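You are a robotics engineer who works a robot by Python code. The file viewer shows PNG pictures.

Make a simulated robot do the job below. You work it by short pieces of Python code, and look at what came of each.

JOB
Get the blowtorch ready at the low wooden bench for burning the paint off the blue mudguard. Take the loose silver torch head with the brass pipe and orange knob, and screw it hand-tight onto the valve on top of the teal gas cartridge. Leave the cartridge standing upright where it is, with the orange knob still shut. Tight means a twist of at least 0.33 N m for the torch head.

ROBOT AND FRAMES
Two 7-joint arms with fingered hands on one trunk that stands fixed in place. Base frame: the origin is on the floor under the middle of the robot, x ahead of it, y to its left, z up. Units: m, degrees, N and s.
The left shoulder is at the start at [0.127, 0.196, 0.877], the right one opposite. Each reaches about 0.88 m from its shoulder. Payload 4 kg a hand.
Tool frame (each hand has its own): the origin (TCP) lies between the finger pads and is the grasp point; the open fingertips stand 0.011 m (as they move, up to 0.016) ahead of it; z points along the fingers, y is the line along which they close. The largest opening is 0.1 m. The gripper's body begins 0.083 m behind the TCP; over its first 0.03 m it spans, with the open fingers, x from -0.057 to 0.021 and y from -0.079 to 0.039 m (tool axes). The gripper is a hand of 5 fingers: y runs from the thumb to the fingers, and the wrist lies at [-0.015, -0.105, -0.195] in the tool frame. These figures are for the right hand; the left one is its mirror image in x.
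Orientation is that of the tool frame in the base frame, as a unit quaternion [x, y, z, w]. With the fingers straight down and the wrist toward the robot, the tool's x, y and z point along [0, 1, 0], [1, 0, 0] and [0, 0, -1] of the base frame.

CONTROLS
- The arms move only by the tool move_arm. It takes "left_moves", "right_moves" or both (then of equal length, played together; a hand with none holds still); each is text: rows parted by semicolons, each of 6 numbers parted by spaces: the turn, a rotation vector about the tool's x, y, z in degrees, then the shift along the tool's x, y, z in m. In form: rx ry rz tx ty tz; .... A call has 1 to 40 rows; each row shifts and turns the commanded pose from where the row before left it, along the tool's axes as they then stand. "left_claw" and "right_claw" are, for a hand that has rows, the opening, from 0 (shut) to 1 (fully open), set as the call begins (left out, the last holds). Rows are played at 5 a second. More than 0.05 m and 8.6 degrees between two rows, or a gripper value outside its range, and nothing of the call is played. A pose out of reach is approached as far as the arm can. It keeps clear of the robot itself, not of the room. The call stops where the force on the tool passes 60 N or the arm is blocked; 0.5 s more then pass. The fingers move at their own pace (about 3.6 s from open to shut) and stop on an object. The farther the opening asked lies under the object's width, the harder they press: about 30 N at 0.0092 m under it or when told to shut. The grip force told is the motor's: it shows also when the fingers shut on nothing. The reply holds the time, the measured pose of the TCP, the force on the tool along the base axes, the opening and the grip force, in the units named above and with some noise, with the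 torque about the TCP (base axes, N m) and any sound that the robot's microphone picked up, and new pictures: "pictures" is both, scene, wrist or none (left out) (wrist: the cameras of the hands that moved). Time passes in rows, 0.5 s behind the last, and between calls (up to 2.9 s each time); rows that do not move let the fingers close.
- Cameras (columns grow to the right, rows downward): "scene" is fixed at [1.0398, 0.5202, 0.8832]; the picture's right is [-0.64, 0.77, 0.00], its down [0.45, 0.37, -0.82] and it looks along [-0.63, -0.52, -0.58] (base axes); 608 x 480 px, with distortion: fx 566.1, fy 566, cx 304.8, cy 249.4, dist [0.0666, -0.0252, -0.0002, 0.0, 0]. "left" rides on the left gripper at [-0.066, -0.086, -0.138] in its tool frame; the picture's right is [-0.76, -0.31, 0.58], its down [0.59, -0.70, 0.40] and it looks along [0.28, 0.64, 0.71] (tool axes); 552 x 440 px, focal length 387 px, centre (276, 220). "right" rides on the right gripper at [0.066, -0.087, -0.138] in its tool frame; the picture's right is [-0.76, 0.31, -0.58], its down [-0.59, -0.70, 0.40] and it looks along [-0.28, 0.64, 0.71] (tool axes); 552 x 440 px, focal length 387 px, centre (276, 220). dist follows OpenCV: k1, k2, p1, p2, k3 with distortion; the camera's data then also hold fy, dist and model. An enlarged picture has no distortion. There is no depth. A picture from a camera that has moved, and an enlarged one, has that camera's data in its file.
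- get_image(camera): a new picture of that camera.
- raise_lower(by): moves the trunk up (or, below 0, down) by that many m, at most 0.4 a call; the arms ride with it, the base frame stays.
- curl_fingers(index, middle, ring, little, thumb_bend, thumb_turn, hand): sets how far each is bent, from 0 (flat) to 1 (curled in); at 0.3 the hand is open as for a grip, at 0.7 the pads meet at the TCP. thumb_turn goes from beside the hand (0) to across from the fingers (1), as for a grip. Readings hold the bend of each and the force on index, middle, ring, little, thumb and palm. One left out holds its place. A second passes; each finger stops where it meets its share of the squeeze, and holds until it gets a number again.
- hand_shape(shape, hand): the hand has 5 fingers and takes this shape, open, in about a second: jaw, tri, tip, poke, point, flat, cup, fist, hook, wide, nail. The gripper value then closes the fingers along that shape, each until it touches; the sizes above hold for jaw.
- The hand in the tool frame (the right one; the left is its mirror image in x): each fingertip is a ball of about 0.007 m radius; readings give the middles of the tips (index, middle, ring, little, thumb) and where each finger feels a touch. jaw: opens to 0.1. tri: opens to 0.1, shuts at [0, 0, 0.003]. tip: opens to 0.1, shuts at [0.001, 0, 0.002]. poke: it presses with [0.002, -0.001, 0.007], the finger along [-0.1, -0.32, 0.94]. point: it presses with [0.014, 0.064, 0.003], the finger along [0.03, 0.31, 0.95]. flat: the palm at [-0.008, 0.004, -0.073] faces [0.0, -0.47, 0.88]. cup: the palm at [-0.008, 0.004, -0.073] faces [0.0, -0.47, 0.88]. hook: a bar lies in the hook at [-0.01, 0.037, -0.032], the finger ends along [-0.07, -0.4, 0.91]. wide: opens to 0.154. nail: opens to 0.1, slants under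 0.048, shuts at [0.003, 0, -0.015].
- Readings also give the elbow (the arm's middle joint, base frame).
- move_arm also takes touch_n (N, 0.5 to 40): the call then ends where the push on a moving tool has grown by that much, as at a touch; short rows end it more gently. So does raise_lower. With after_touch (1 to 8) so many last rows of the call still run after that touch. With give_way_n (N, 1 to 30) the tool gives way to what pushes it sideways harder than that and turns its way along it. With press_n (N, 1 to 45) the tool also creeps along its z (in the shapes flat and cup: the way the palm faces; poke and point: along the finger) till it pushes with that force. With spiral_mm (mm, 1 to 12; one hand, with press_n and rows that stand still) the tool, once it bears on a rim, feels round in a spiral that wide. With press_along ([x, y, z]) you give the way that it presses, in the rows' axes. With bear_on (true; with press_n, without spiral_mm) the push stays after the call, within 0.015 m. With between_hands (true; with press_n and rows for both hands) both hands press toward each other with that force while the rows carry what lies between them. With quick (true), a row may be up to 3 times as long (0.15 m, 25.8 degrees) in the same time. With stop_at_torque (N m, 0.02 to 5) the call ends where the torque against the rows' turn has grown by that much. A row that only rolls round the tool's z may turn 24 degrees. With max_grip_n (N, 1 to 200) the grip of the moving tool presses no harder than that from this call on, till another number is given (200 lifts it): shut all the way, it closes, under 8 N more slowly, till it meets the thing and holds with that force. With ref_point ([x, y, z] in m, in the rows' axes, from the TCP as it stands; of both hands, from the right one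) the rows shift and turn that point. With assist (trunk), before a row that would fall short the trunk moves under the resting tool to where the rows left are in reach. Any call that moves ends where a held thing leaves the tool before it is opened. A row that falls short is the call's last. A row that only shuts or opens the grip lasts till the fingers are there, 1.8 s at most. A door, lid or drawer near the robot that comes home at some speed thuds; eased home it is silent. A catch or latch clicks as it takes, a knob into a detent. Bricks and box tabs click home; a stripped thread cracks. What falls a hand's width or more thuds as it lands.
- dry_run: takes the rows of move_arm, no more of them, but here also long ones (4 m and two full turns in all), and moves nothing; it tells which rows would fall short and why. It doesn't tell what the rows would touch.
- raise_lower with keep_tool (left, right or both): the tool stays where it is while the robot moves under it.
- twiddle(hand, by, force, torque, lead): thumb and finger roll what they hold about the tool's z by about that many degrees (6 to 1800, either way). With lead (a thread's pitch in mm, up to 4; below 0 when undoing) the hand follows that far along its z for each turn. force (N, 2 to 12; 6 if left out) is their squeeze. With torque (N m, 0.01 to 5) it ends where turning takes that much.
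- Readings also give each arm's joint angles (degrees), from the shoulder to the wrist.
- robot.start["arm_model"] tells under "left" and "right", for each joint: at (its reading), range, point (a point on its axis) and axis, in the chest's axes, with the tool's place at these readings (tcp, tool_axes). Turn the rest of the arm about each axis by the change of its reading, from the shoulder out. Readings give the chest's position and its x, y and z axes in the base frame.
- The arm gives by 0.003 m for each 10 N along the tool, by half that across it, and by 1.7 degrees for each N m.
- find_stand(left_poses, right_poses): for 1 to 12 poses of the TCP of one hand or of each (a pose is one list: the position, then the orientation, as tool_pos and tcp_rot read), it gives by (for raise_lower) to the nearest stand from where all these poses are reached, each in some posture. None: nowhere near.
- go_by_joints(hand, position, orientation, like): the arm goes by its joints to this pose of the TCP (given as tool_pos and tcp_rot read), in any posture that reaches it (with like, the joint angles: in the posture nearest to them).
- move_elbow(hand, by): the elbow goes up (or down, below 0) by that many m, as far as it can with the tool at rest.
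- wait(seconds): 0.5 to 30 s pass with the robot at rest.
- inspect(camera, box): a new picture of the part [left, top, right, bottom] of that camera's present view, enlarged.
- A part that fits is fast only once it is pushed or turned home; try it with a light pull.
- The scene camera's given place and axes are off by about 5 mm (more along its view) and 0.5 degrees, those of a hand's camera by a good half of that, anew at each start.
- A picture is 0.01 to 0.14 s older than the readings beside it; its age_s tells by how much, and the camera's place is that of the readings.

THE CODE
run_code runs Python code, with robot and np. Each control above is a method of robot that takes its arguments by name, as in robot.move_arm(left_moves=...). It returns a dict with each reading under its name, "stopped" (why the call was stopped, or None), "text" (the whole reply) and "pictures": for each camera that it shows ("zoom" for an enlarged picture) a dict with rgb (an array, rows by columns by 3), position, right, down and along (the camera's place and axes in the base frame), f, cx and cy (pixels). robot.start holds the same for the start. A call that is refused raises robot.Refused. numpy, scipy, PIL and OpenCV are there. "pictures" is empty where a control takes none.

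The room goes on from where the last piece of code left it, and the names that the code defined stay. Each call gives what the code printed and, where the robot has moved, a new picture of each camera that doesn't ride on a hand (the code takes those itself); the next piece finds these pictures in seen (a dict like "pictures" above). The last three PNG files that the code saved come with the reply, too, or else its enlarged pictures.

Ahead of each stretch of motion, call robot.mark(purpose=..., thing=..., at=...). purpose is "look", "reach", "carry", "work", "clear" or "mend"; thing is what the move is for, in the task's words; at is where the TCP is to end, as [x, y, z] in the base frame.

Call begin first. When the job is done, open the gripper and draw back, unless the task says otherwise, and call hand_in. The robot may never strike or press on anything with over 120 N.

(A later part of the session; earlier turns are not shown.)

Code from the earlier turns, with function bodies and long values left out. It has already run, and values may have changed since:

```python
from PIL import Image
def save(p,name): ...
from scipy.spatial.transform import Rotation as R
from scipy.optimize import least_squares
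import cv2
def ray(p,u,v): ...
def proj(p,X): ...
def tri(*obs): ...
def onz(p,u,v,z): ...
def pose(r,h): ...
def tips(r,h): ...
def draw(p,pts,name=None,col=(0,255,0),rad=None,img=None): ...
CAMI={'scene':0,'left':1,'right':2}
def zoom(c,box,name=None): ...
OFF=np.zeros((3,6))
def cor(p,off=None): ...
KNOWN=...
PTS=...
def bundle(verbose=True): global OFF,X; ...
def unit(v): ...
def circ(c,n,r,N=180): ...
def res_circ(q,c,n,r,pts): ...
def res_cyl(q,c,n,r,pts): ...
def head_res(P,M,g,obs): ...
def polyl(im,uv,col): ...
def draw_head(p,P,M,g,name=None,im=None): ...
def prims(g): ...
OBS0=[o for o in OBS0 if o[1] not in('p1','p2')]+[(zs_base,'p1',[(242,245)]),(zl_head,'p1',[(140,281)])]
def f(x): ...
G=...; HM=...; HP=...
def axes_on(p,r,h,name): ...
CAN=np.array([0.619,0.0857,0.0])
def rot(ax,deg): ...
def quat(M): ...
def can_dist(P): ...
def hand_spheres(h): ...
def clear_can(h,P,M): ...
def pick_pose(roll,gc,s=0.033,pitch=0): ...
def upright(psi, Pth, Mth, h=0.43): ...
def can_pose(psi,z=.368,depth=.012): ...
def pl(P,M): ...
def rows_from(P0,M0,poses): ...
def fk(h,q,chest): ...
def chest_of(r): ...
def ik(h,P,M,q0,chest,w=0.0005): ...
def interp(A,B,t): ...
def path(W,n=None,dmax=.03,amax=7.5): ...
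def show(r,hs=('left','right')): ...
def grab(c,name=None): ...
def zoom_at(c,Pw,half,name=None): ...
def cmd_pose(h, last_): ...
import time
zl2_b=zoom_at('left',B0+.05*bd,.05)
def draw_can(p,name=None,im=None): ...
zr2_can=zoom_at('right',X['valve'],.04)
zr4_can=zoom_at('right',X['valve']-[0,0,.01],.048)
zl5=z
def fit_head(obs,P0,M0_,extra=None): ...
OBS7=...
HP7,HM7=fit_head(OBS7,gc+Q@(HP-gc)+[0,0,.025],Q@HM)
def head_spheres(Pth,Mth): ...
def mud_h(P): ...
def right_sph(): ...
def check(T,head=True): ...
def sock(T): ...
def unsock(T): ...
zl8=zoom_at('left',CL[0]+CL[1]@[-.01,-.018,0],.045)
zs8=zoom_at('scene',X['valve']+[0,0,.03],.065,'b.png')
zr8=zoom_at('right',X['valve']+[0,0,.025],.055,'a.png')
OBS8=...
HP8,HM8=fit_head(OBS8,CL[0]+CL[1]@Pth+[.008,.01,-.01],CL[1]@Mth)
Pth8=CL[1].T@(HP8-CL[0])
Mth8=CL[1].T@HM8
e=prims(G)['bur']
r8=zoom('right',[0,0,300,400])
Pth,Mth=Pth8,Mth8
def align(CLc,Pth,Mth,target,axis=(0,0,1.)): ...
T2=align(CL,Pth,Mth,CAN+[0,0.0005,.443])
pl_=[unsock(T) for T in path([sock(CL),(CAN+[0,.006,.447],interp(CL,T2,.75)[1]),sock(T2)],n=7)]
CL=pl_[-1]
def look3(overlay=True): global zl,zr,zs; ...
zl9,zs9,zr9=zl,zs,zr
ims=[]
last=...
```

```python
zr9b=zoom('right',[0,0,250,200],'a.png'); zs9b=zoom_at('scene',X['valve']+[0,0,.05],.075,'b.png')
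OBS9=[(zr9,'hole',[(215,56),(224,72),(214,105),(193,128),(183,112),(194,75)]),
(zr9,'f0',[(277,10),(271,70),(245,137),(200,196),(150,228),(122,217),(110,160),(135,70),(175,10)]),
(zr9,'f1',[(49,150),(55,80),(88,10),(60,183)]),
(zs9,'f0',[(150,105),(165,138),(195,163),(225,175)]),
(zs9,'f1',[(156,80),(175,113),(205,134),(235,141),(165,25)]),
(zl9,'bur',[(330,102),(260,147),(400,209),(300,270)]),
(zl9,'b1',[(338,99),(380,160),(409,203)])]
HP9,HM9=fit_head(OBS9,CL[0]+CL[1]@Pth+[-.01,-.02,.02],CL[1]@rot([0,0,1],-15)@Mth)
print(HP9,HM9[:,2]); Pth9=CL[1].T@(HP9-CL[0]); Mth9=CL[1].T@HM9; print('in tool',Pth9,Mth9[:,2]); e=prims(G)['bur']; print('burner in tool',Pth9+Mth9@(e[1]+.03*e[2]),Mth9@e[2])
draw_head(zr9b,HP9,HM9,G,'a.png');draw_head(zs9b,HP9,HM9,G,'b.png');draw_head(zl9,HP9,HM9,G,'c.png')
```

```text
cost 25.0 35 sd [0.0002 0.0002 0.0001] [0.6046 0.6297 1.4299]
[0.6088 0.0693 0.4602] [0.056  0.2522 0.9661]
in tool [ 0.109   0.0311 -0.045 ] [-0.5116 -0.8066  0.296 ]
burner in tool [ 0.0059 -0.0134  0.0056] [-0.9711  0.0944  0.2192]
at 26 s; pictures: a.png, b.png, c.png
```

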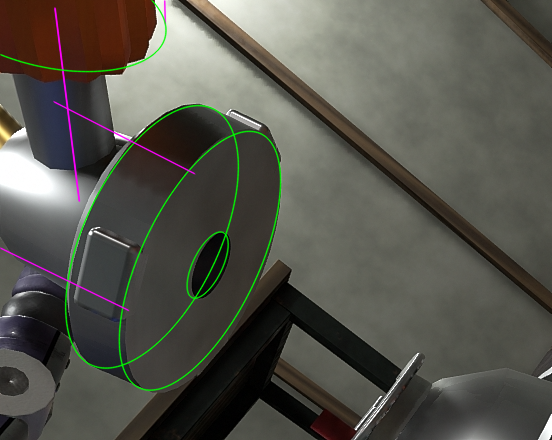

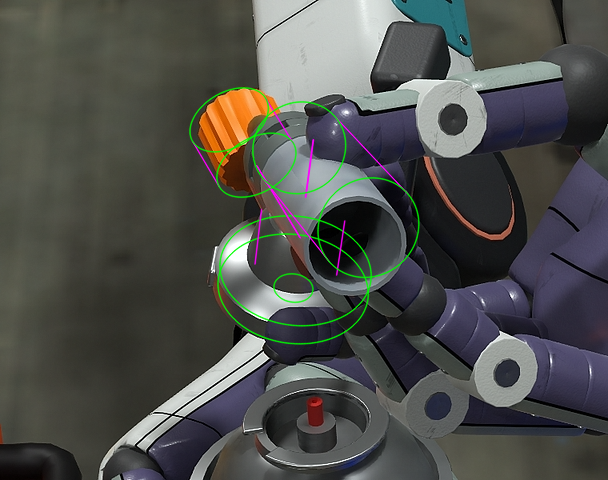

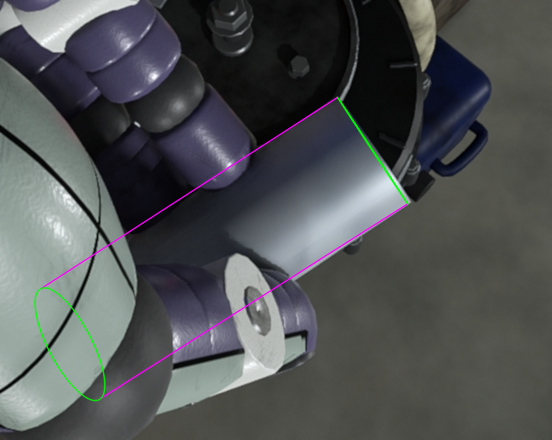

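```python
OBS9+=[(zs9b,'b1',[(309,245),(357,199),(405,247),(357,294),(323,213),(391,281)]),(zs9b,'bur',[(262,185),(295,248)]),(zr9b,'stem',[(63,88),(67,115),(72,148)]),
 (zr9b,'f0',[(281,180),(250,130),(200,157),(150,391),(120,330)]),(zr9b,'f1',[(197,103),(150,125),(66,315)]),(zs9b,'knob',[(199,150),(222,185),(274,97)])]
OBS8b=OBS8+[(zr8,'stem',[(112,243)])]
OBS0b=OBS0+[(zl2_b,'bur',[(295,136),(120,250),(370,244),(180,363)]),(zl2_b,'b1',[(304,131),(335,160),(365,205),(377,238)]),
 (zl5,'bur',[(385,70),(215,178),(462,192),(260,318)]),(zl5,'b1',[(394,65),(430,98),(460,148),(473,184)])]
STATES=[(HP,HM,OBS0b),(HP7,HM7,OBS7),(HP8,HM8,OBS8b),(HP9,HM9,OBS9)]
PT2=dict(PTS); PT2['valve']=PTS['valve']+[(zr2_can,278,235),(zr4_can,228,188)]; PT2['valve2']=[(zs9,307,276),(zr9,319,256)]
PT2.pop('bend')
def gkey(p): return (p['cam'],)+tuple(np.round(p['position'],5))
allp=[p for p,_,_ in KNOWN]+[o[0] for v in PT2.values() for o in v]+[o[0] for st in STATES for o in st[2]]
groups=sorted({gkey(p) for p in allp if p['cam']!='scene'}); print(len(groups))
DP={}
def cor(p,off=None):
    o=(OFF if off is None else off)[CAMI[p['cam']]]
    M=np.stack([p['right'],p['down'],p['along']],1); M2=M@R.from_rotvec(o[3:]).as_matrix()
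    q=dict(p); q['position']=p['position']+M@o[:3]+DP.get(gkey(p),0); q['right'],q['down'],q['along']=M2.T
    return q
names=list(PT2); keys=list(G)
sig=np.array([[.003,.003,.005,.005,.005,.005],[.002,.002,.003,.0035,.0035,.0035],[.002,.002,.003,.0035,.0035,.0035]])
x0=np.r_[OFF.ravel(),np.zeros(3*len(groups)),np.concatenate([tri(*[(cor(p),u,v) for p,u,v in PT2[n]])[0] for n in names]),[G[k] for k in keys],np.concatenate([np.r_[s_[0],0,0,0] for s_ in STATES])]
i1=18; i2=i1+3*len(groups); i3=i2+3*len(names); i4=i3+len(keys)
def f(x):
    global OFF,DP
    OFF=x[:18].reshape(3,6); DP={g:x[i1+3*i:i1+3*i+3] for i,g in enumerate(groups)}; g=dict(zip(keys,x[i3:i4]))
    res=[(OFF/sig).ravel(),x[i1:i2]/.0008]
    for p,P,uv in KNOWN:
        q=cor(p); d=(P-q['position'])@q['along']; res.append((proj(q,P)[0]-uv)*d/q['f']/0.0013)
    for i,n in enumerate(names):
        P=x[i2+3*i:i2+3*i+3]
        for p,u,v in PT2[n]:
            q=cor(p); d=(P-q['position'])@q['along']; res.append((proj(q,P)[0]-(u,v))*d/q['f']/.0003)
    for i,(P_,M_,ob) in enumerate(STATES):
        y=x[i4+6*i:i4+6*i+6]; res.append(head_res(y[:3],R.from_rotvec(y[3:]).as_matrix()@M_,g,ob)/.0003)
    return np.concatenate(res)
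t0=time.time(); s=least_squares(f,x0,x_scale='jac',loss='soft_l1',max_nfev=15); f(s.x); print(time.time()-t0,s.cost,len(s.fun))
G=dict(zip(keys,s.x[i3:i4])); print(OFF,{k:round(float(v),4) for k,v in G.items()}); print(s.x[i1:i2].reshape(-1,3))
X2={n:s.x[i2+3*i:i2+3*i+3] for i,n in enumerate(names)}; print(X2)
y=s.x[i4+18:]; HP9,HM9=y[:3],R.from_rotvec(y[3:]).as_matrix()@HM9
print(HP9,HM9[:,2]); Pth9=CL[1].T@(HP9-CL[0]); Mth9=CL[1].T@HM9; print('in tool',Pth9,Mth9[:,2]); e=prims(G)['bur']; print('burner in tool',Pth9+Mth9@(e[1]+.03*e[2]),Mth9@e[2])
draw_head(zr9b,HP9,HM9,G,'a.png');draw_head(zs9b,HP9,HM9,G,'b.png');draw_head(zl9,HP9,HM9,G,'c.png')
```

```text
12
12.459323406219482 112.62752223028221 336
[[ 0.0009 -0.0034  0.001  -0.0045  0.0001 -0.0012]
 [ 0.0007 -0.0019 -0.001   0.0044  0.0019 -0.0021]
 [-0.0015 -0.0011  0.0016  0.0006  0.0066 -0.001 ]] {'Rf': 0.0196, 'tf': 0.007, 'rh': 0.005, 'kz': 0.0185, 'k0': 0.0273, 'k1': 0.0449, 'rk': 0.011, 'bx': 0.0423, 'bz': 0.0882, 'beta': 1.0754, 'bang': 0.3789, 'L': 0.0629, 'rb': 0.0107, 'rbody': 0.0106, 'kang': 0.5788}
[[-0.0006 -0.0004  0.0004]
 [-0.0002 -0.0002  0.0004]
 [ 0.0003  0.0008 -0.0007]
 [ 0.      0.0001 -0.0001]
 [-0.0002  0.0004 -0.0003]
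 [ 0.0004  0.0001 -0.    ]
 [ 0.0007 -0.0007  0.0012]
 [-0.0001  0.0002 -0.0001]
 [-0.      0.0005 -0.0003]
 [-0.0003 -0.0002  0.    ]
 [ 0.0001 -0.0002  0.0001]
 [-0.0002 -0.0002 -0.0004]]
{'nail1': array([0.7163, 0.2036, 0.2504]), 'nail2': array([0.66  , 0.1467, 0.2504]), 'valve': array([0.6196, 0.0863, 0.4373]), 'notch1': array([0.6348, 0.0754, 0.4306]), 'notch2': array([0.6385, 0.087 , 0.4305]), 'corner': array([ 0.5764, -0.0429,  0.2482]), 'valve2': array([0.6187, 0.0855, 0.4377])}
[0.6089 0.0689 0.4613] [0.0599 0.2693 0.9612]
in tool [ 0.1091  0.0301 -0.0443] [-0.5271 -0.7983  0.2912]
burner in tool [ 0.0055 -0.0111  0.0068] [-0.9666  0.1245  0.224 ]
at 26 s; pictures: a.png, b.png, c.png
```

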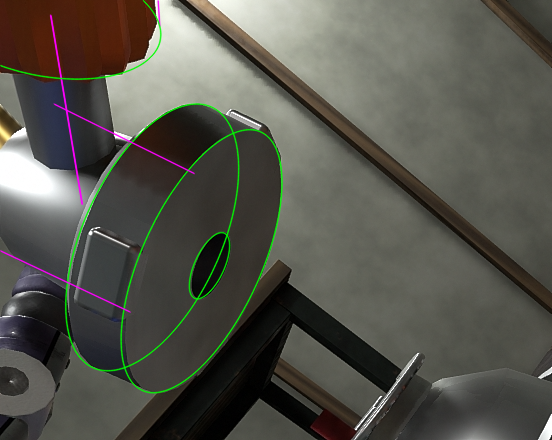

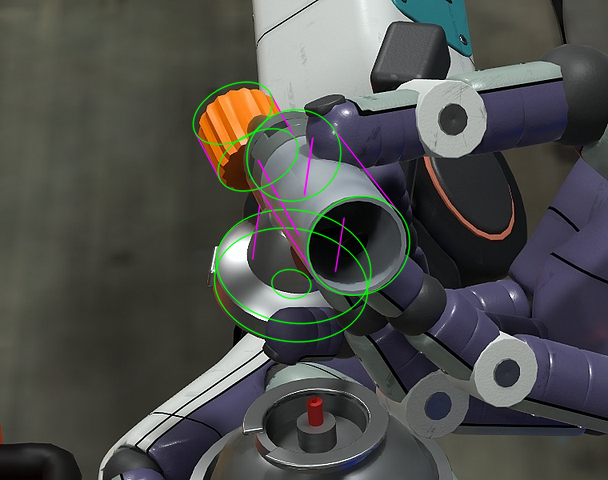

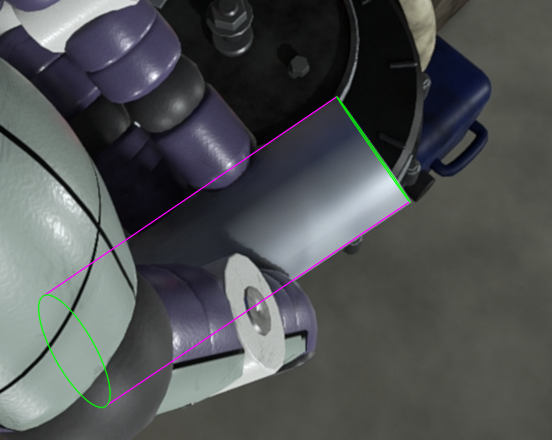

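```python
Pth,Mth=Pth9,Mth9; CAN=np.array([.6187,.0855,0]); X['valve']=X2['valve2']
def draw_can(p,name=None,im=None):
    q=cor(p); im=np.ascontiguousarray(p['rgb'].astype(np.uint8)).copy() if im is None else im
    for r_,z_ in[(.0344,.4107),(.0187,.431),(.002,.4377)]: polyl(im,proj(q,circ(CAN+[0,0,z_],[0,0,1],r_)),(0,255,255))
    if name: Image.fromarray(im).save(name)
    return im
T2=align(CL,Pth,Mth,CAN+[0,0,.441]); print(np.degrees(np.arctan2(T2[1][1,2],T2[1][0,2])))
pl_=[unsock(T) for T in path([sock(CL),(CAN+[-.002,-.003,.449],interp(CL,T2,.78)[1]),sock(T2)],n=9)]
robot.mark(purpose='carry',thing='silver torch head',at=[float(v) for v in T2[0]])
last=robot.move_arm(left_moves=rows_from(*CL,pl_)); show(last,['left']); CL=pl_[-1]
look3(True)
```

```text
-28.86192187865229
t 28.0 stopped None {"left joints allow a turn about the tool's z of": [40.0, -160.0], 'trunk travel left (down, up)': [-0.022, 0.725], 'chest position': [0.1325, 0.0008, 0.8243]}
{'tool_pos': [0.6702, 0.1424, 0.5349], 'tcp_rot': [-0.141, 0.578, -0.547, 0.589], 'force': [0.2, 0.5, -0.9], 'torque': [0.06, -0.01, -0.01], 'opening': 0.0136, 'grip_force': 23.2, 'shape': 'fingers', 'bend': [0.75, 0.74, 0.82, 0.57, 0.7, 1.0], 'finger forces': [11.9, 13.1, 0.9, 0.0, 22.0, 0.0], 'fingertips': [[-0.0057, -0.0002, -0.001], [0.0116, 0.0005, -0.0011], [0.025, -0.0132, -0.0172], [0.0434, 0.0268, -0.0118], [0.0009, -0.0258, 0.0059]], 'touch': [[-0.0047, -0.003, 0.0012], [0.0115, -0.0027, -0.0007], [0.028, -0.0151, -0.0099], None, [0.002, -0.0214, 0.0053]], 'joint angles': [20.4, 1.2, -3.1, 116.4, 10.3, -35.2, 138.1], 'elbow': [0.1452, 0.201, 0.4722]}
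at 28 s; pictures: scene, c.png, b.png, a.png
```

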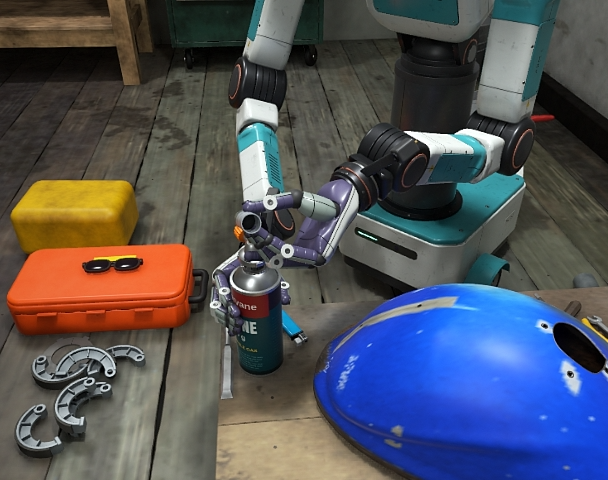

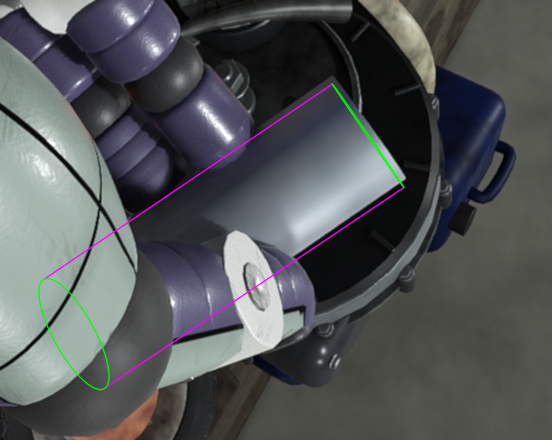

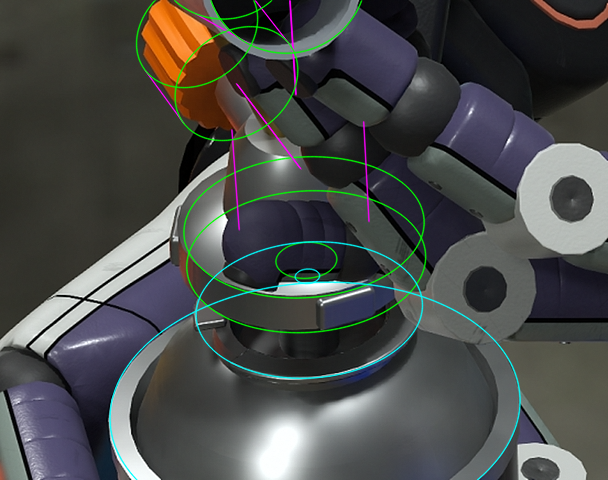

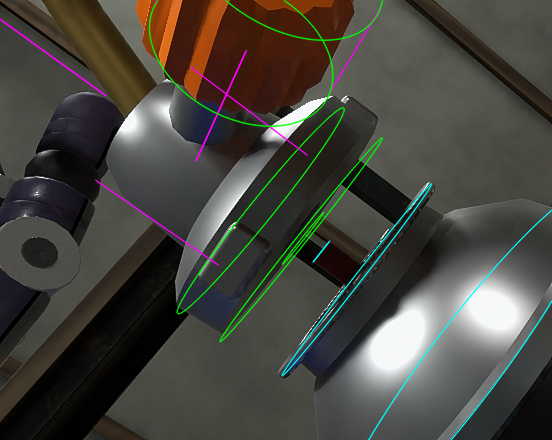

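```python
zl10,zs10,zr10=zl,zs,zr
save(zr10,'a.png'); save(zs10,'b.png'); zs10b=zoom_at('scene',X['valve']+[0,0,.05],.075,'c.png')
```

```text
at 28 s; pictures: a.png, b.png, c.png
```

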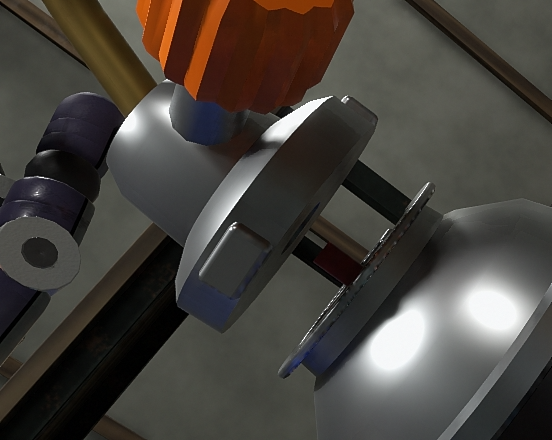

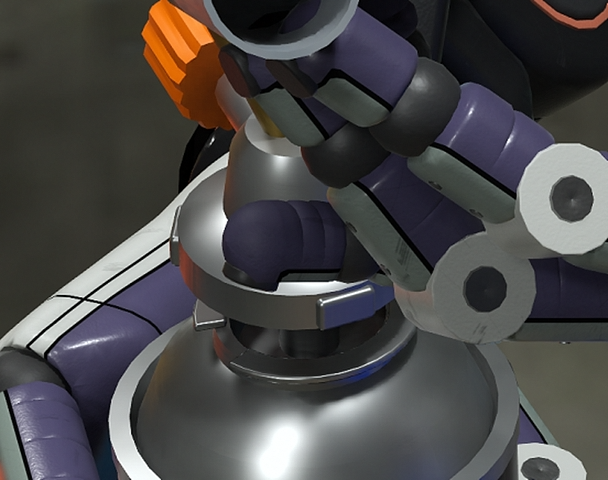

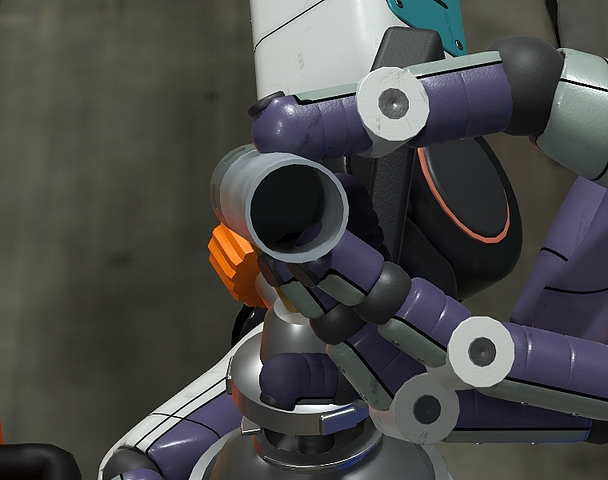

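```python
def big(p,box,name,k=3,gam=.6,im=None):
    im=(p['rgb'] if im is None else im).astype(np.float32)/255; x0,y0,x1,y1=box
    c=cv2.resize((im[y0:y1,x0:x1]**gam*255).astype(np.uint8),None,fx=k,fy=k,interpolation=cv2.INTER_CUBIC); Image.fromarray(c).save(name)
def unbig(pts,box,k=3): return [((u+.5)/k-.5+box[0],(v+.5)/k-.5+box[1]) for u,v in pts]
BR=(150,70,460,400); BS=(150,140,450,400)
big(zr10,BR,'a.png'); big(zs10,BS,'b.png')
```

```text
at 28 s; pictures: a.png, b.png
```

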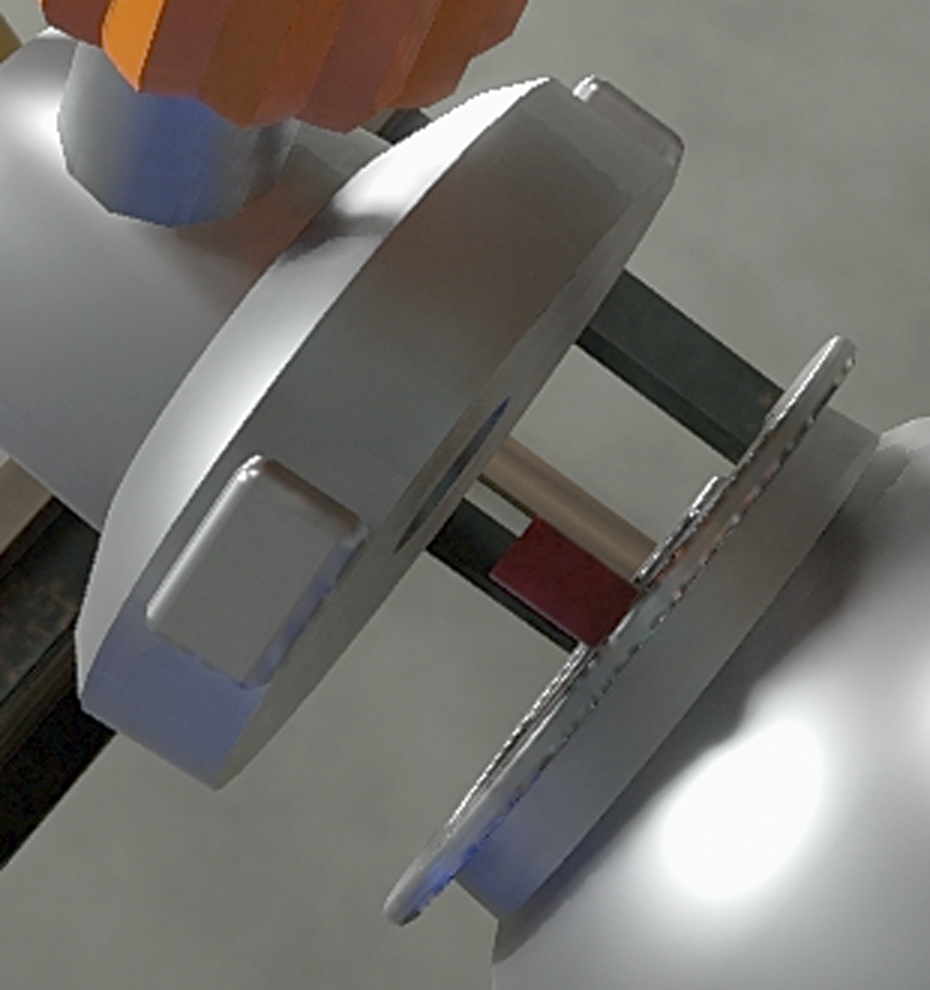

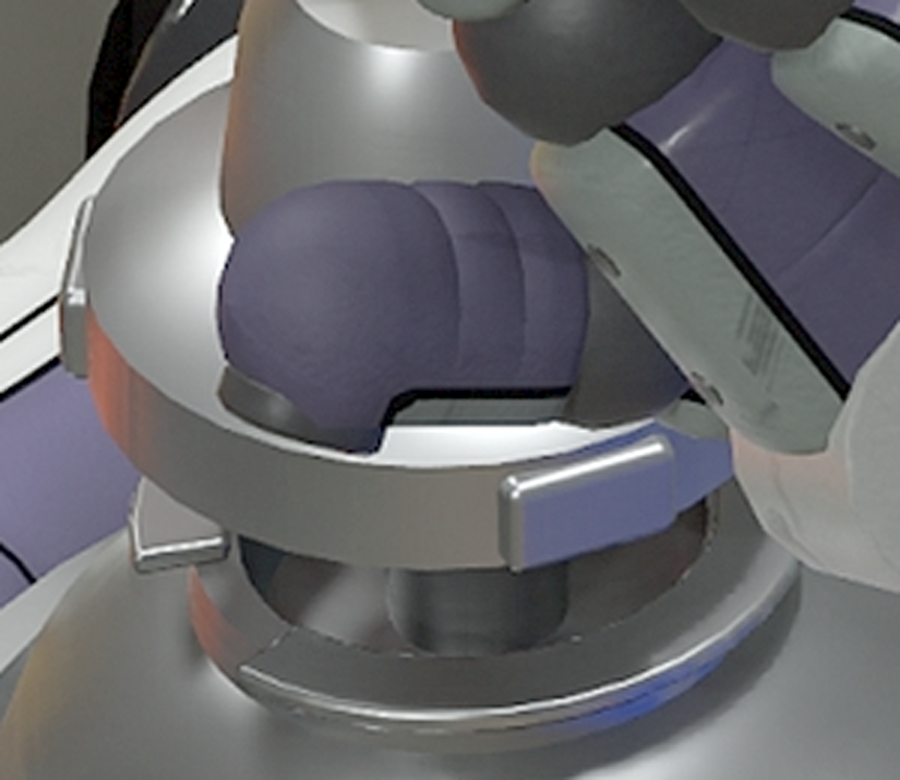

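```python
def pin(p,uv,P):
    # remove the position noise of this hand-camera picture using a known point
    DP.pop(gkey(p),None); q=cor(p); o,d=ray(q,*uv); DP[gkey(p)]=P-(o+d*((P-o)@d)); return DP[gkey(p)]
print(pin(zr10,unbig([(513,546)],BR)[0],X['valve']))
OBS10=[(zr10,'hole',unbig([(507,397),(396,552)],BR)),
(zr10,'f0',unbig([(216,789),(250,760),(320,685),(427,550),(510,436),(575,345),(622,272),(668,198),(655,175),(600,245),(540,315),(470,402),(400,500),(240,735)],BR)),
(zr10,'f1',unbig([(81,705),(100,645),(160,540),(240,425),(330,308),(400,222),(470,145),(548,78)],BR)),
(zs10,'f0',unbig([(96,405),(135,468),(240,533),(340,560),(430,568),(490,567),(700,500)],BS)),
(zs10,'f1',unbig([(86,270),(100,328),(150,385),(230,432),(330,461),(420,467),(500,463),(600,442),(105,185)],BS)),
(zs10b,'b1',[(246,210),(297,158),(349,210),(297,263),(261,174),(334,247)]),(zs10b,'bur',[(222,218),(270,152)]),
(zl10,'bur',[(320,84),(250,133),(395,186),(305,248)]),(zl10,'b1',[(332,76),(370,127),(406,178)])]
HP10,HM10=fit_head(OBS10,CL[0]+CL[1]@Pth,CL[1]@Mth); print(HP10-X['valve'],HM10[:,2])
P_,M_=fit_head(OBS10[:5],HP10,HM10,extra=lambda P,M:[M[:,0]@HM10[:,1]*100]); print('flange only',P_-X['valve'],M_[:,2])
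big(zr10,BR,'a.png',im=draw_can(zr10,None,draw_head(zr10,HP10,HM10,G))); big(zs10,BS,'b.png',im=draw_can(zs10,None,draw_head(zs10,HP10,HM10,G)))
```

```text
[ 0. -0.  0.]
cost 19.1 55 sd [0.0002 0.0002 0.0001] [0.2165 0.2234 0.3736]
[ 0.001  -0.0007  0.0045] [-0.0071  0.0288  0.9996]
cost 1.7 41 sd [0.0002 0.0002 0.0001] [0.2708 0.2667 0.5727]
flange only [ 0.0009 -0.0008  0.0045] [0.0007 0.0374 0.9993]
at 28 s; pictures: a.png, b.png
```

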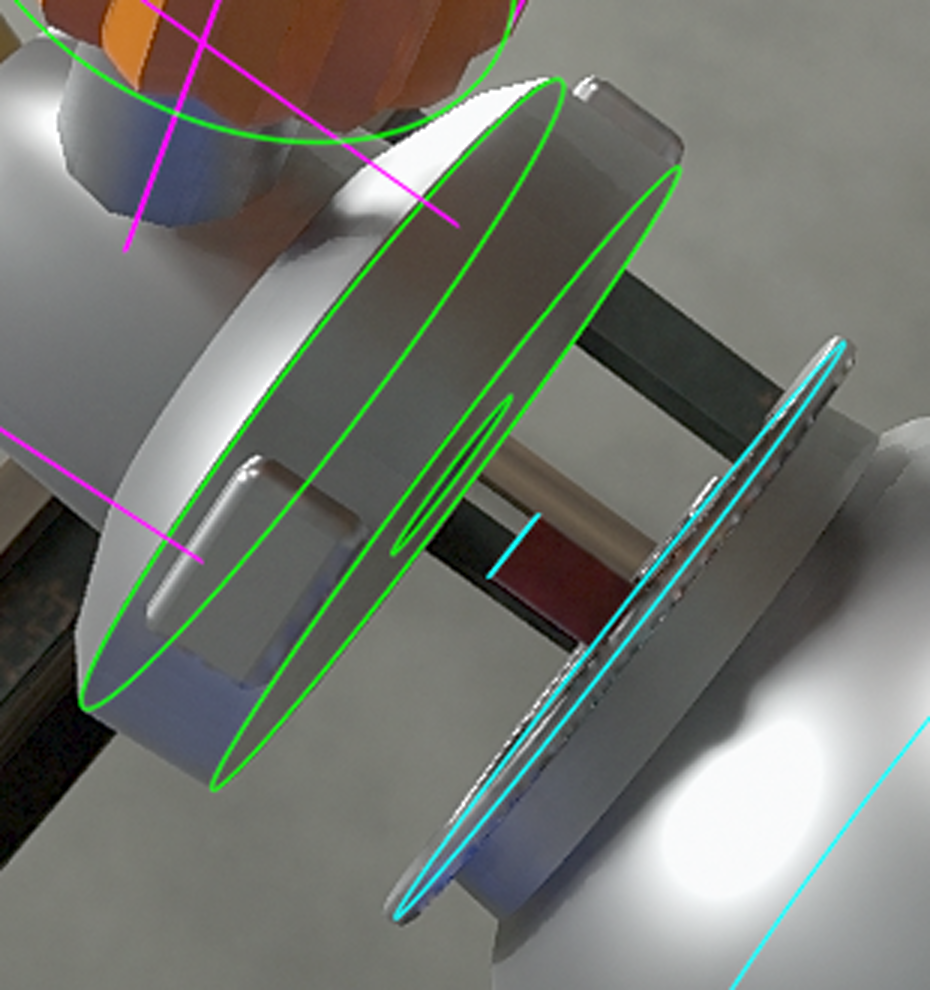

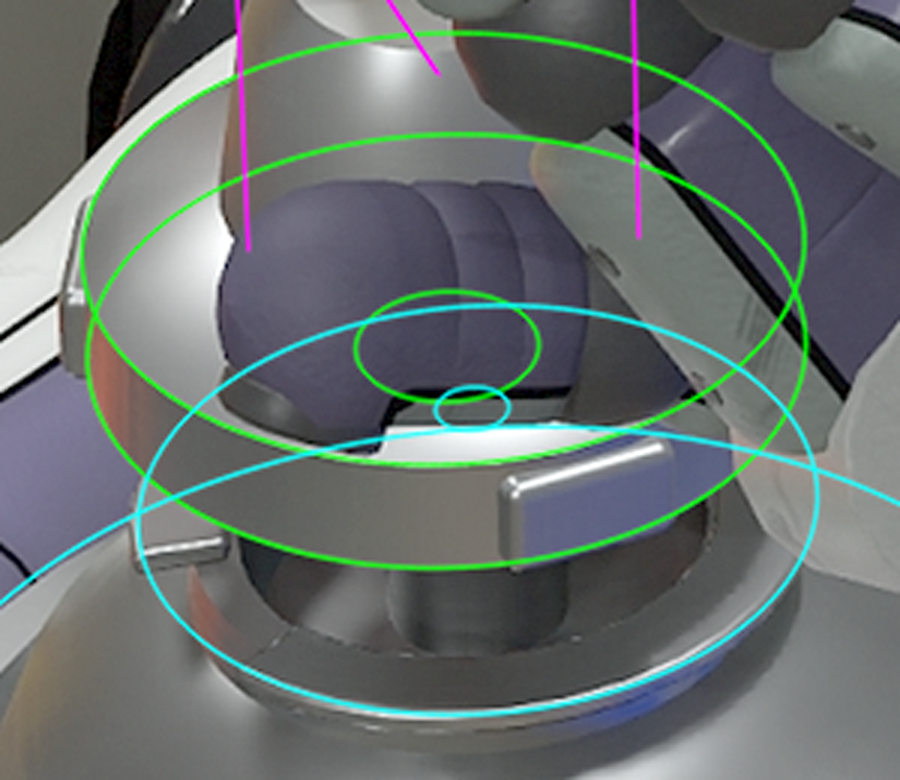

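```python
Pth=CL[1].T@(HP10-CL[0]); Mth=CL[1].T@HM10
Ta=align(CL,Pth,Mth,CAN+[0,0,.439]); Tb=align(CL,Pth,Mth,CAN+[0,0,.4312])
pl_=[unsock(interp(sock(CL),sock(Ta),t)) for t in (.4,1)]+[interp(Ta,Tb,t) for t in (.22,.44,.62,.78,.9,1)]
robot.mark(purpose='carry',thing='silver torch head',at=[float(v) for v in Tb[0]])
last=robot.move_arm(left_moves=rows_from(*CL,pl_),touch_n=3); show(last)
CL=pl_[-1] if last['stopped'] is None else cmd_pose('left',last)
look3(True); print(sock(CL)[0])
```

```text
t 29.9 stopped None {"left joints allow a turn about the tool's z of": [30.0, -160.0], 'trunk travel left (down, up)': [-0.022, 0.725], 'chest position': [0.1325, 0.0008, 0.8243]}
{'tool_pos': [0.6709, 0.1412, 0.5267], 'tcp_rot': [-0.134, 0.587, -0.538, 0.59], 'force': [0.6, -0.3, -1.3], 'torque': [0.05, -0.03, 0.0], 'opening': 0.0136, 'grip_force': 23.5, 'shape': 'fingers', 'bend': [0.75, 0.74, 0.82, 0.57, 0.7, 1.0], 'finger forces': [11.9, 12.4, 0.7, 0.1, 22.0, 0.0], 'fingertips': [[-0.0057, -0.0002, -0.001], [0.0109, 0.0007, -0.0022], [0.025, -0.0132, -0.0172], [0.0434, 0.0268, -0.0118], [0.0, -0.0262, 0.0056]], 'touch': [[-0.0049, -0.0025, 0.0011], [0.0101, -0.0034, -0.0001], [0.0274, -0.0166, -0.0096], None, [0.0006, -0.0223, 0.0063]], 'joint angles': [20.1, 1.0, -3.4, 115.4, 9.3, -34.3, 137.1], 'elbow': [0.1434, 0.1981, 0.472]}
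{'tool_pos': [0.6238, 0.0954, 0.3671], 'tcp_rot': [0.586, 0.397, 0.586, -0.395], 'force': [-0.4, 0.4, 0.1], 'torque': [-0.07, -0.03, -0.02], 'opening': 0.0522, 'grip_force': 29.7, 'shape': 'jaw', 'bend': [0.46, 0.49, 0.48, 0.48, 0.49, 1.0], 'finger forces': [17.3, 8.2, 4.2, 4.7, 34.2, 0.1], 'fingertips': [[0.0068, 0.0376, 0.004], [-0.0108, 0.0329, 0.0046], [-0.0272, 0.0346, 0.001], [-0.0436, 0.0367, -0.0132], [-0.0005, -0.037, 0.004]], 'touch': [[0.0082, 0.0327, -0.0118], [-0.0111, 0.0303, 0.002], [-0.0268, 0.0311, -0.0029], [-0.0429, 0.0307, -0.0183], [-0.0001, -0.0339, -0.0012]], 'joint angles': [41.0, 13.2, -56.9, 70.6, 61.2, 26.6, 52.6], 'elbow': [0.2549, -0.2491, 0.493]}
[0.6187 0.0855 0.4312]
at 30 s; pictures: scene, c.png, b.png, a.png
```

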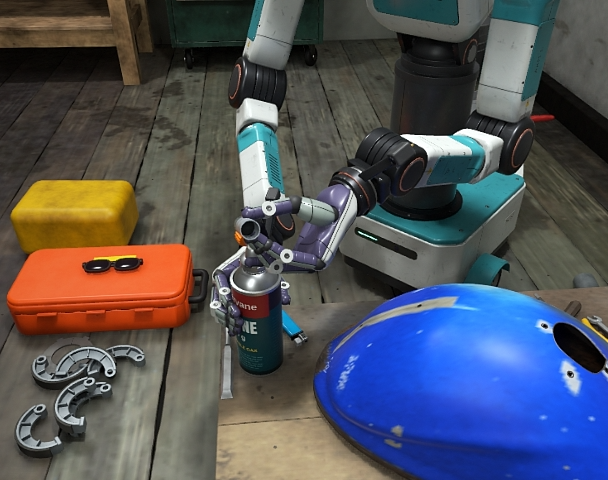

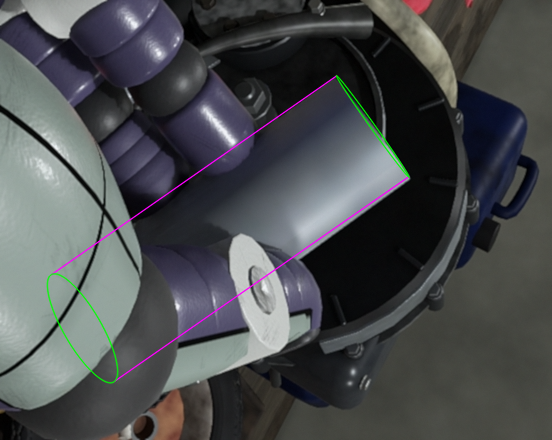

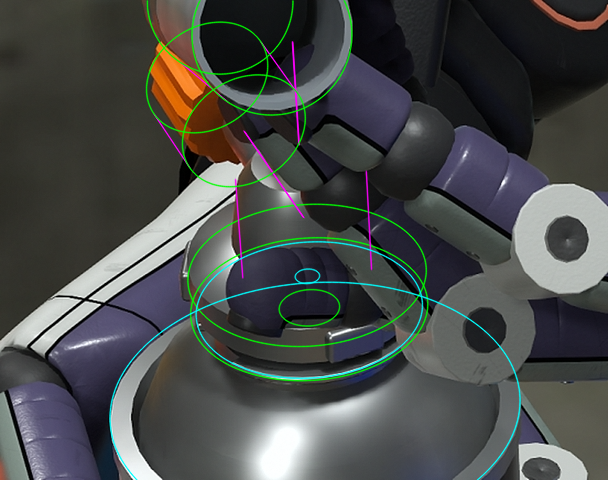

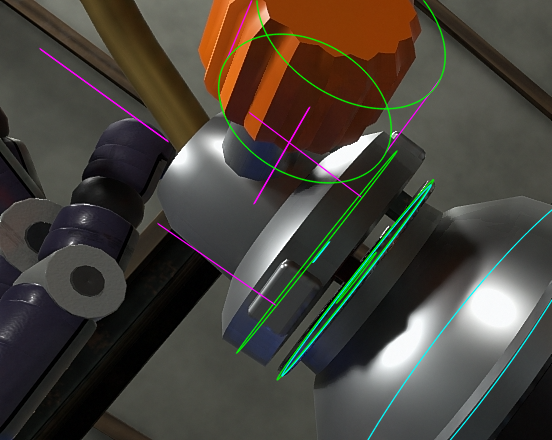

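```python
zl11,zs11,zr11=zl,zs,zr; print(CL[0])
big(zr11,BR,'a.png'); big(zs11,BS,'b.png'); save(zs11,'c.png')
```

```text
[0.6697 0.1402 0.5258]
at 30 s; pictures: a.png, b.png, c.png
```

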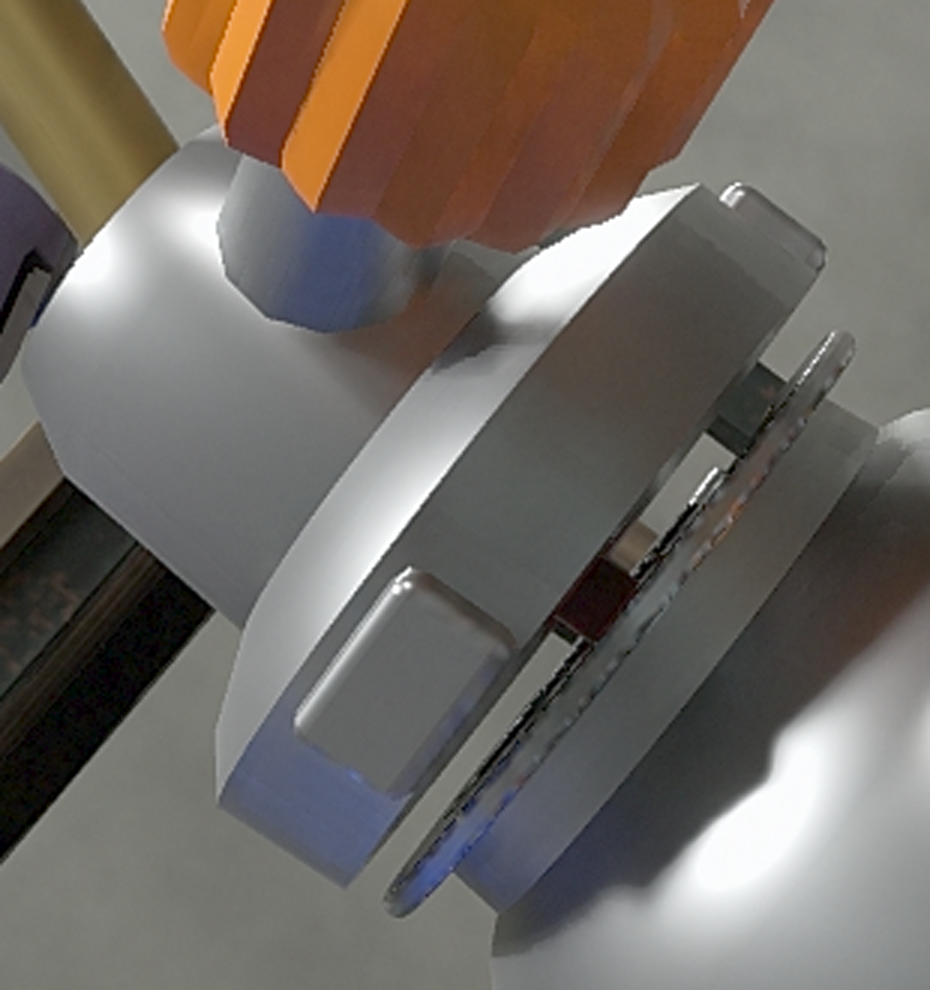

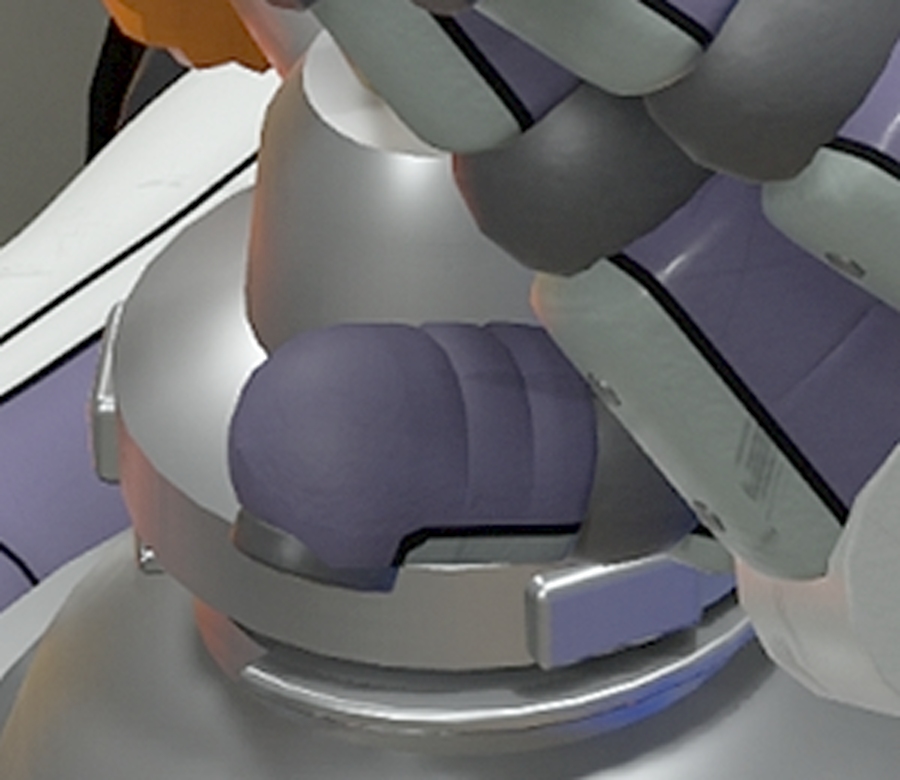

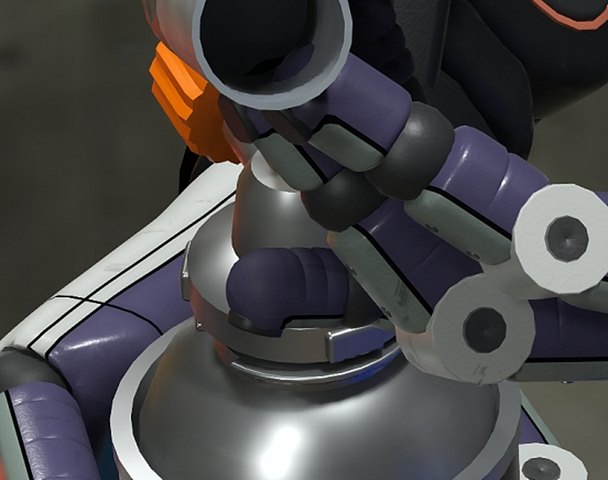

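```python
V11=X['valve']+np.array([-.64,.77,0])*.0001
print(pin(zr11,unbig([(512.5,540)],BR)[0],V11), zr11['cx']-zr10['cx'],zr11['cy']-zr10['cy'],zr11['f']-zr10['f'])
OBS11=[(zr11,'f0',unbig([(346,888),(400,822),(480,719),(548,634),(650,508),(705,436),(760,362),(815,280)],BR)),
(zr11,'f1',unbig([(218,803),(245,750),(300,668),(380,560),(470,442),(540,358),(620,262),(697,184)],BR)),
(zs11,'f0',unbig([(125,500),(165,570),(270,638),(370,662),(460,668),(520,665),(720,603)],BS)),
(zs11,'f1',unbig([(117,370),(130,428),(180,488),(230,520),(450,566),(530,563),(138,283)],BS)),
(zs11,'b1',[(191,25),(274,109),(353,28),(215,84),(330,84)]),
(zl11,'bur',[(325,84),(260,129),(400,186),(310,253)])]
HP11,HM11=fit_head(OBS11,CL[0]+CL[1]@Pth+[0,0,.002],CL[1]@Mth); print(HP11-V11,HM11[:,2],HP11)
P_,M_=fit_head(OBS11[:4],HP11,HM11,extra=lambda P,M:[M[:,0]@HM11[:,1]*100]); print('flange only',P_-V11,M_[:,2])
print(CL[1].T@(HP11-CL[0]),Pth,np.degrees(R.from_matrix(CL[1].T@HM11@Mth.T).as_rotvec()))
```

```text
[-0.0002  0.0003 -0.0003] 0.0 -2.3999999999999773 0.0
cost 8.8 39 sd [0.0002 0.0002 0.0001] [0.3227 0.3237 0.5432]
[-0.0014 -0.0014 -0.0039] [0.0121 0.0146 0.9998] [0.6172 0.0842 0.4337]
cost 2.0 31 sd [0.0002 0.0002 0.0001] [0.3213 0.3015 0.5728]
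flange only [-0.0016 -0.0016 -0.004 ] [0.0215 0.0244 0.9995]
[ 0.1088  0.0262 -0.0428] [ 0.1088  0.0294 -0.0429] [-0.2904 -0.0708 -1.047 ]
at 30 s; pictures: none, as the robot has not moved
```

```python
Pth_free,Mth_free=Pth,Mth
Pth=CL[1].T@(HP11-CL[0]); Mth=CL[1].T@HM11; CAN[:2]=V11[:2]
PIN=np.array([.003,-.013,.004])
Ta=align(CL,Pth,Mth,CAN+[0,0,.4337])
def preload(T,deg):
    pw=T[0]+T[1]@PIN; rad=unit(np.r_[(pw-CAN)[:2],0]); Q=rot(np.cross(rad,[0,0,1]),deg); M=Q@T[1]
    return pw-M@PIN,M
Tb=preload(Ta,3.0); print(sock(Ta)[0],sock(Tb)[0])
pl_=[interp(CL,Ta,.5),Ta,preload(Ta,1.5),Tb]
robot.mark(purpose='work',thing='silver torch head',at=[float(v) for v in Tb[0]])
last=robot.move_arm(left_moves=rows_from(*CL,pl_)); show(last); CL=pl_[-1]
look3(False); big(zr,BR,'a.png'); big(zs,BS,'b.png')
```

```text
[0.6186 0.0856 0.4337] [0.6226 0.0894 0.4304]
t 31.1 stopped stopped in row 4 (left hand): the held thing left the tool; the commanded pose is now the measured one {"left joints allow a turn about the tool's z of": [30.0, -160.0], 'trunk travel left (down, up)': [-0.022, 0.725], 'chest position': [0.1325, 0.0007, 0.8243], 'heard': 'thud', 'stopped in row 4 (left hand)': 'the held thing left the tool; the commanded pose is now the measured one'}
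{'tool_pos': [0.6703, 0.1405, 0.5283], 'tcp_rot': [-0.105, 0.586, -0.524, 0.609], 'force': [0.2, 0.0, -0.2], 'torque': [0.01, -0.02, 0.0], 'opening': 0.0, 'grip_force': 0.1, 'shape': 'fingers', 'bend': [0.77, 0.82, 0.82, 0.57, 0.67, 1.0], 'finger forces': [0.0, 0.1, 0.1, 0.0, 0.0, 0.0], 'fingertips': [[-0.0044, -0.0038, -0.0042], [0.0085, -0.0125, -0.0117], [0.025, -0.0125, -0.016], [0.0434, 0.0268, -0.0118], [-0.0013, -0.0132, 0.0021]], 'joint angles': [19.7, 1.2, -3.9, 114.6, 7.6, -30.5, 135.3], 'elbow': [0.1398, 0.2038, 0.4726]}
{'tool_pos': [0.6239, 0.0952, 0.3672], 'tcp_rot': [0.586, 0.397, 0.586, -0.395], 'force': [0.4, 0.1, -0.1], 'torque': [-0.08, -0.01, 0.01], 'opening': 0.0522, 'grip_force': 30.0, 'shape': 'jaw', 'bend': [0.46, 0.49, 0.48, 0.48, 0.49, 1.0], 'finger forces': [17.6, 8.4, 4.2, 4.5, 33.9, 0.0], 'fingertips': [[0.0068, 0.0376, 0.004], [-0.0108, 0.0329, 0.0046], [-0.0272, 0.0346, 0.001], [-0.0436, 0.0367, -0.0132], [-0.0005, -0.037, 0.004]], 'touch': [[0.0077, 0.0319, -0.012], [-0.0108, 0.0301, 0.0017], [-0.0272, 0.0307, -0.0024], [-0.0427, 0.0307, -0.0194], [0.0004, -0.0336, -0.0009]], 'joint angles': [41.0, 13.2, -56.8, 70.6, 61.2, 26.6, 52.6], 'elbow': [0.2549, -0.2491, 0.493]}
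at 32 s; pictures: scene, c.png, a.png, b.png
```

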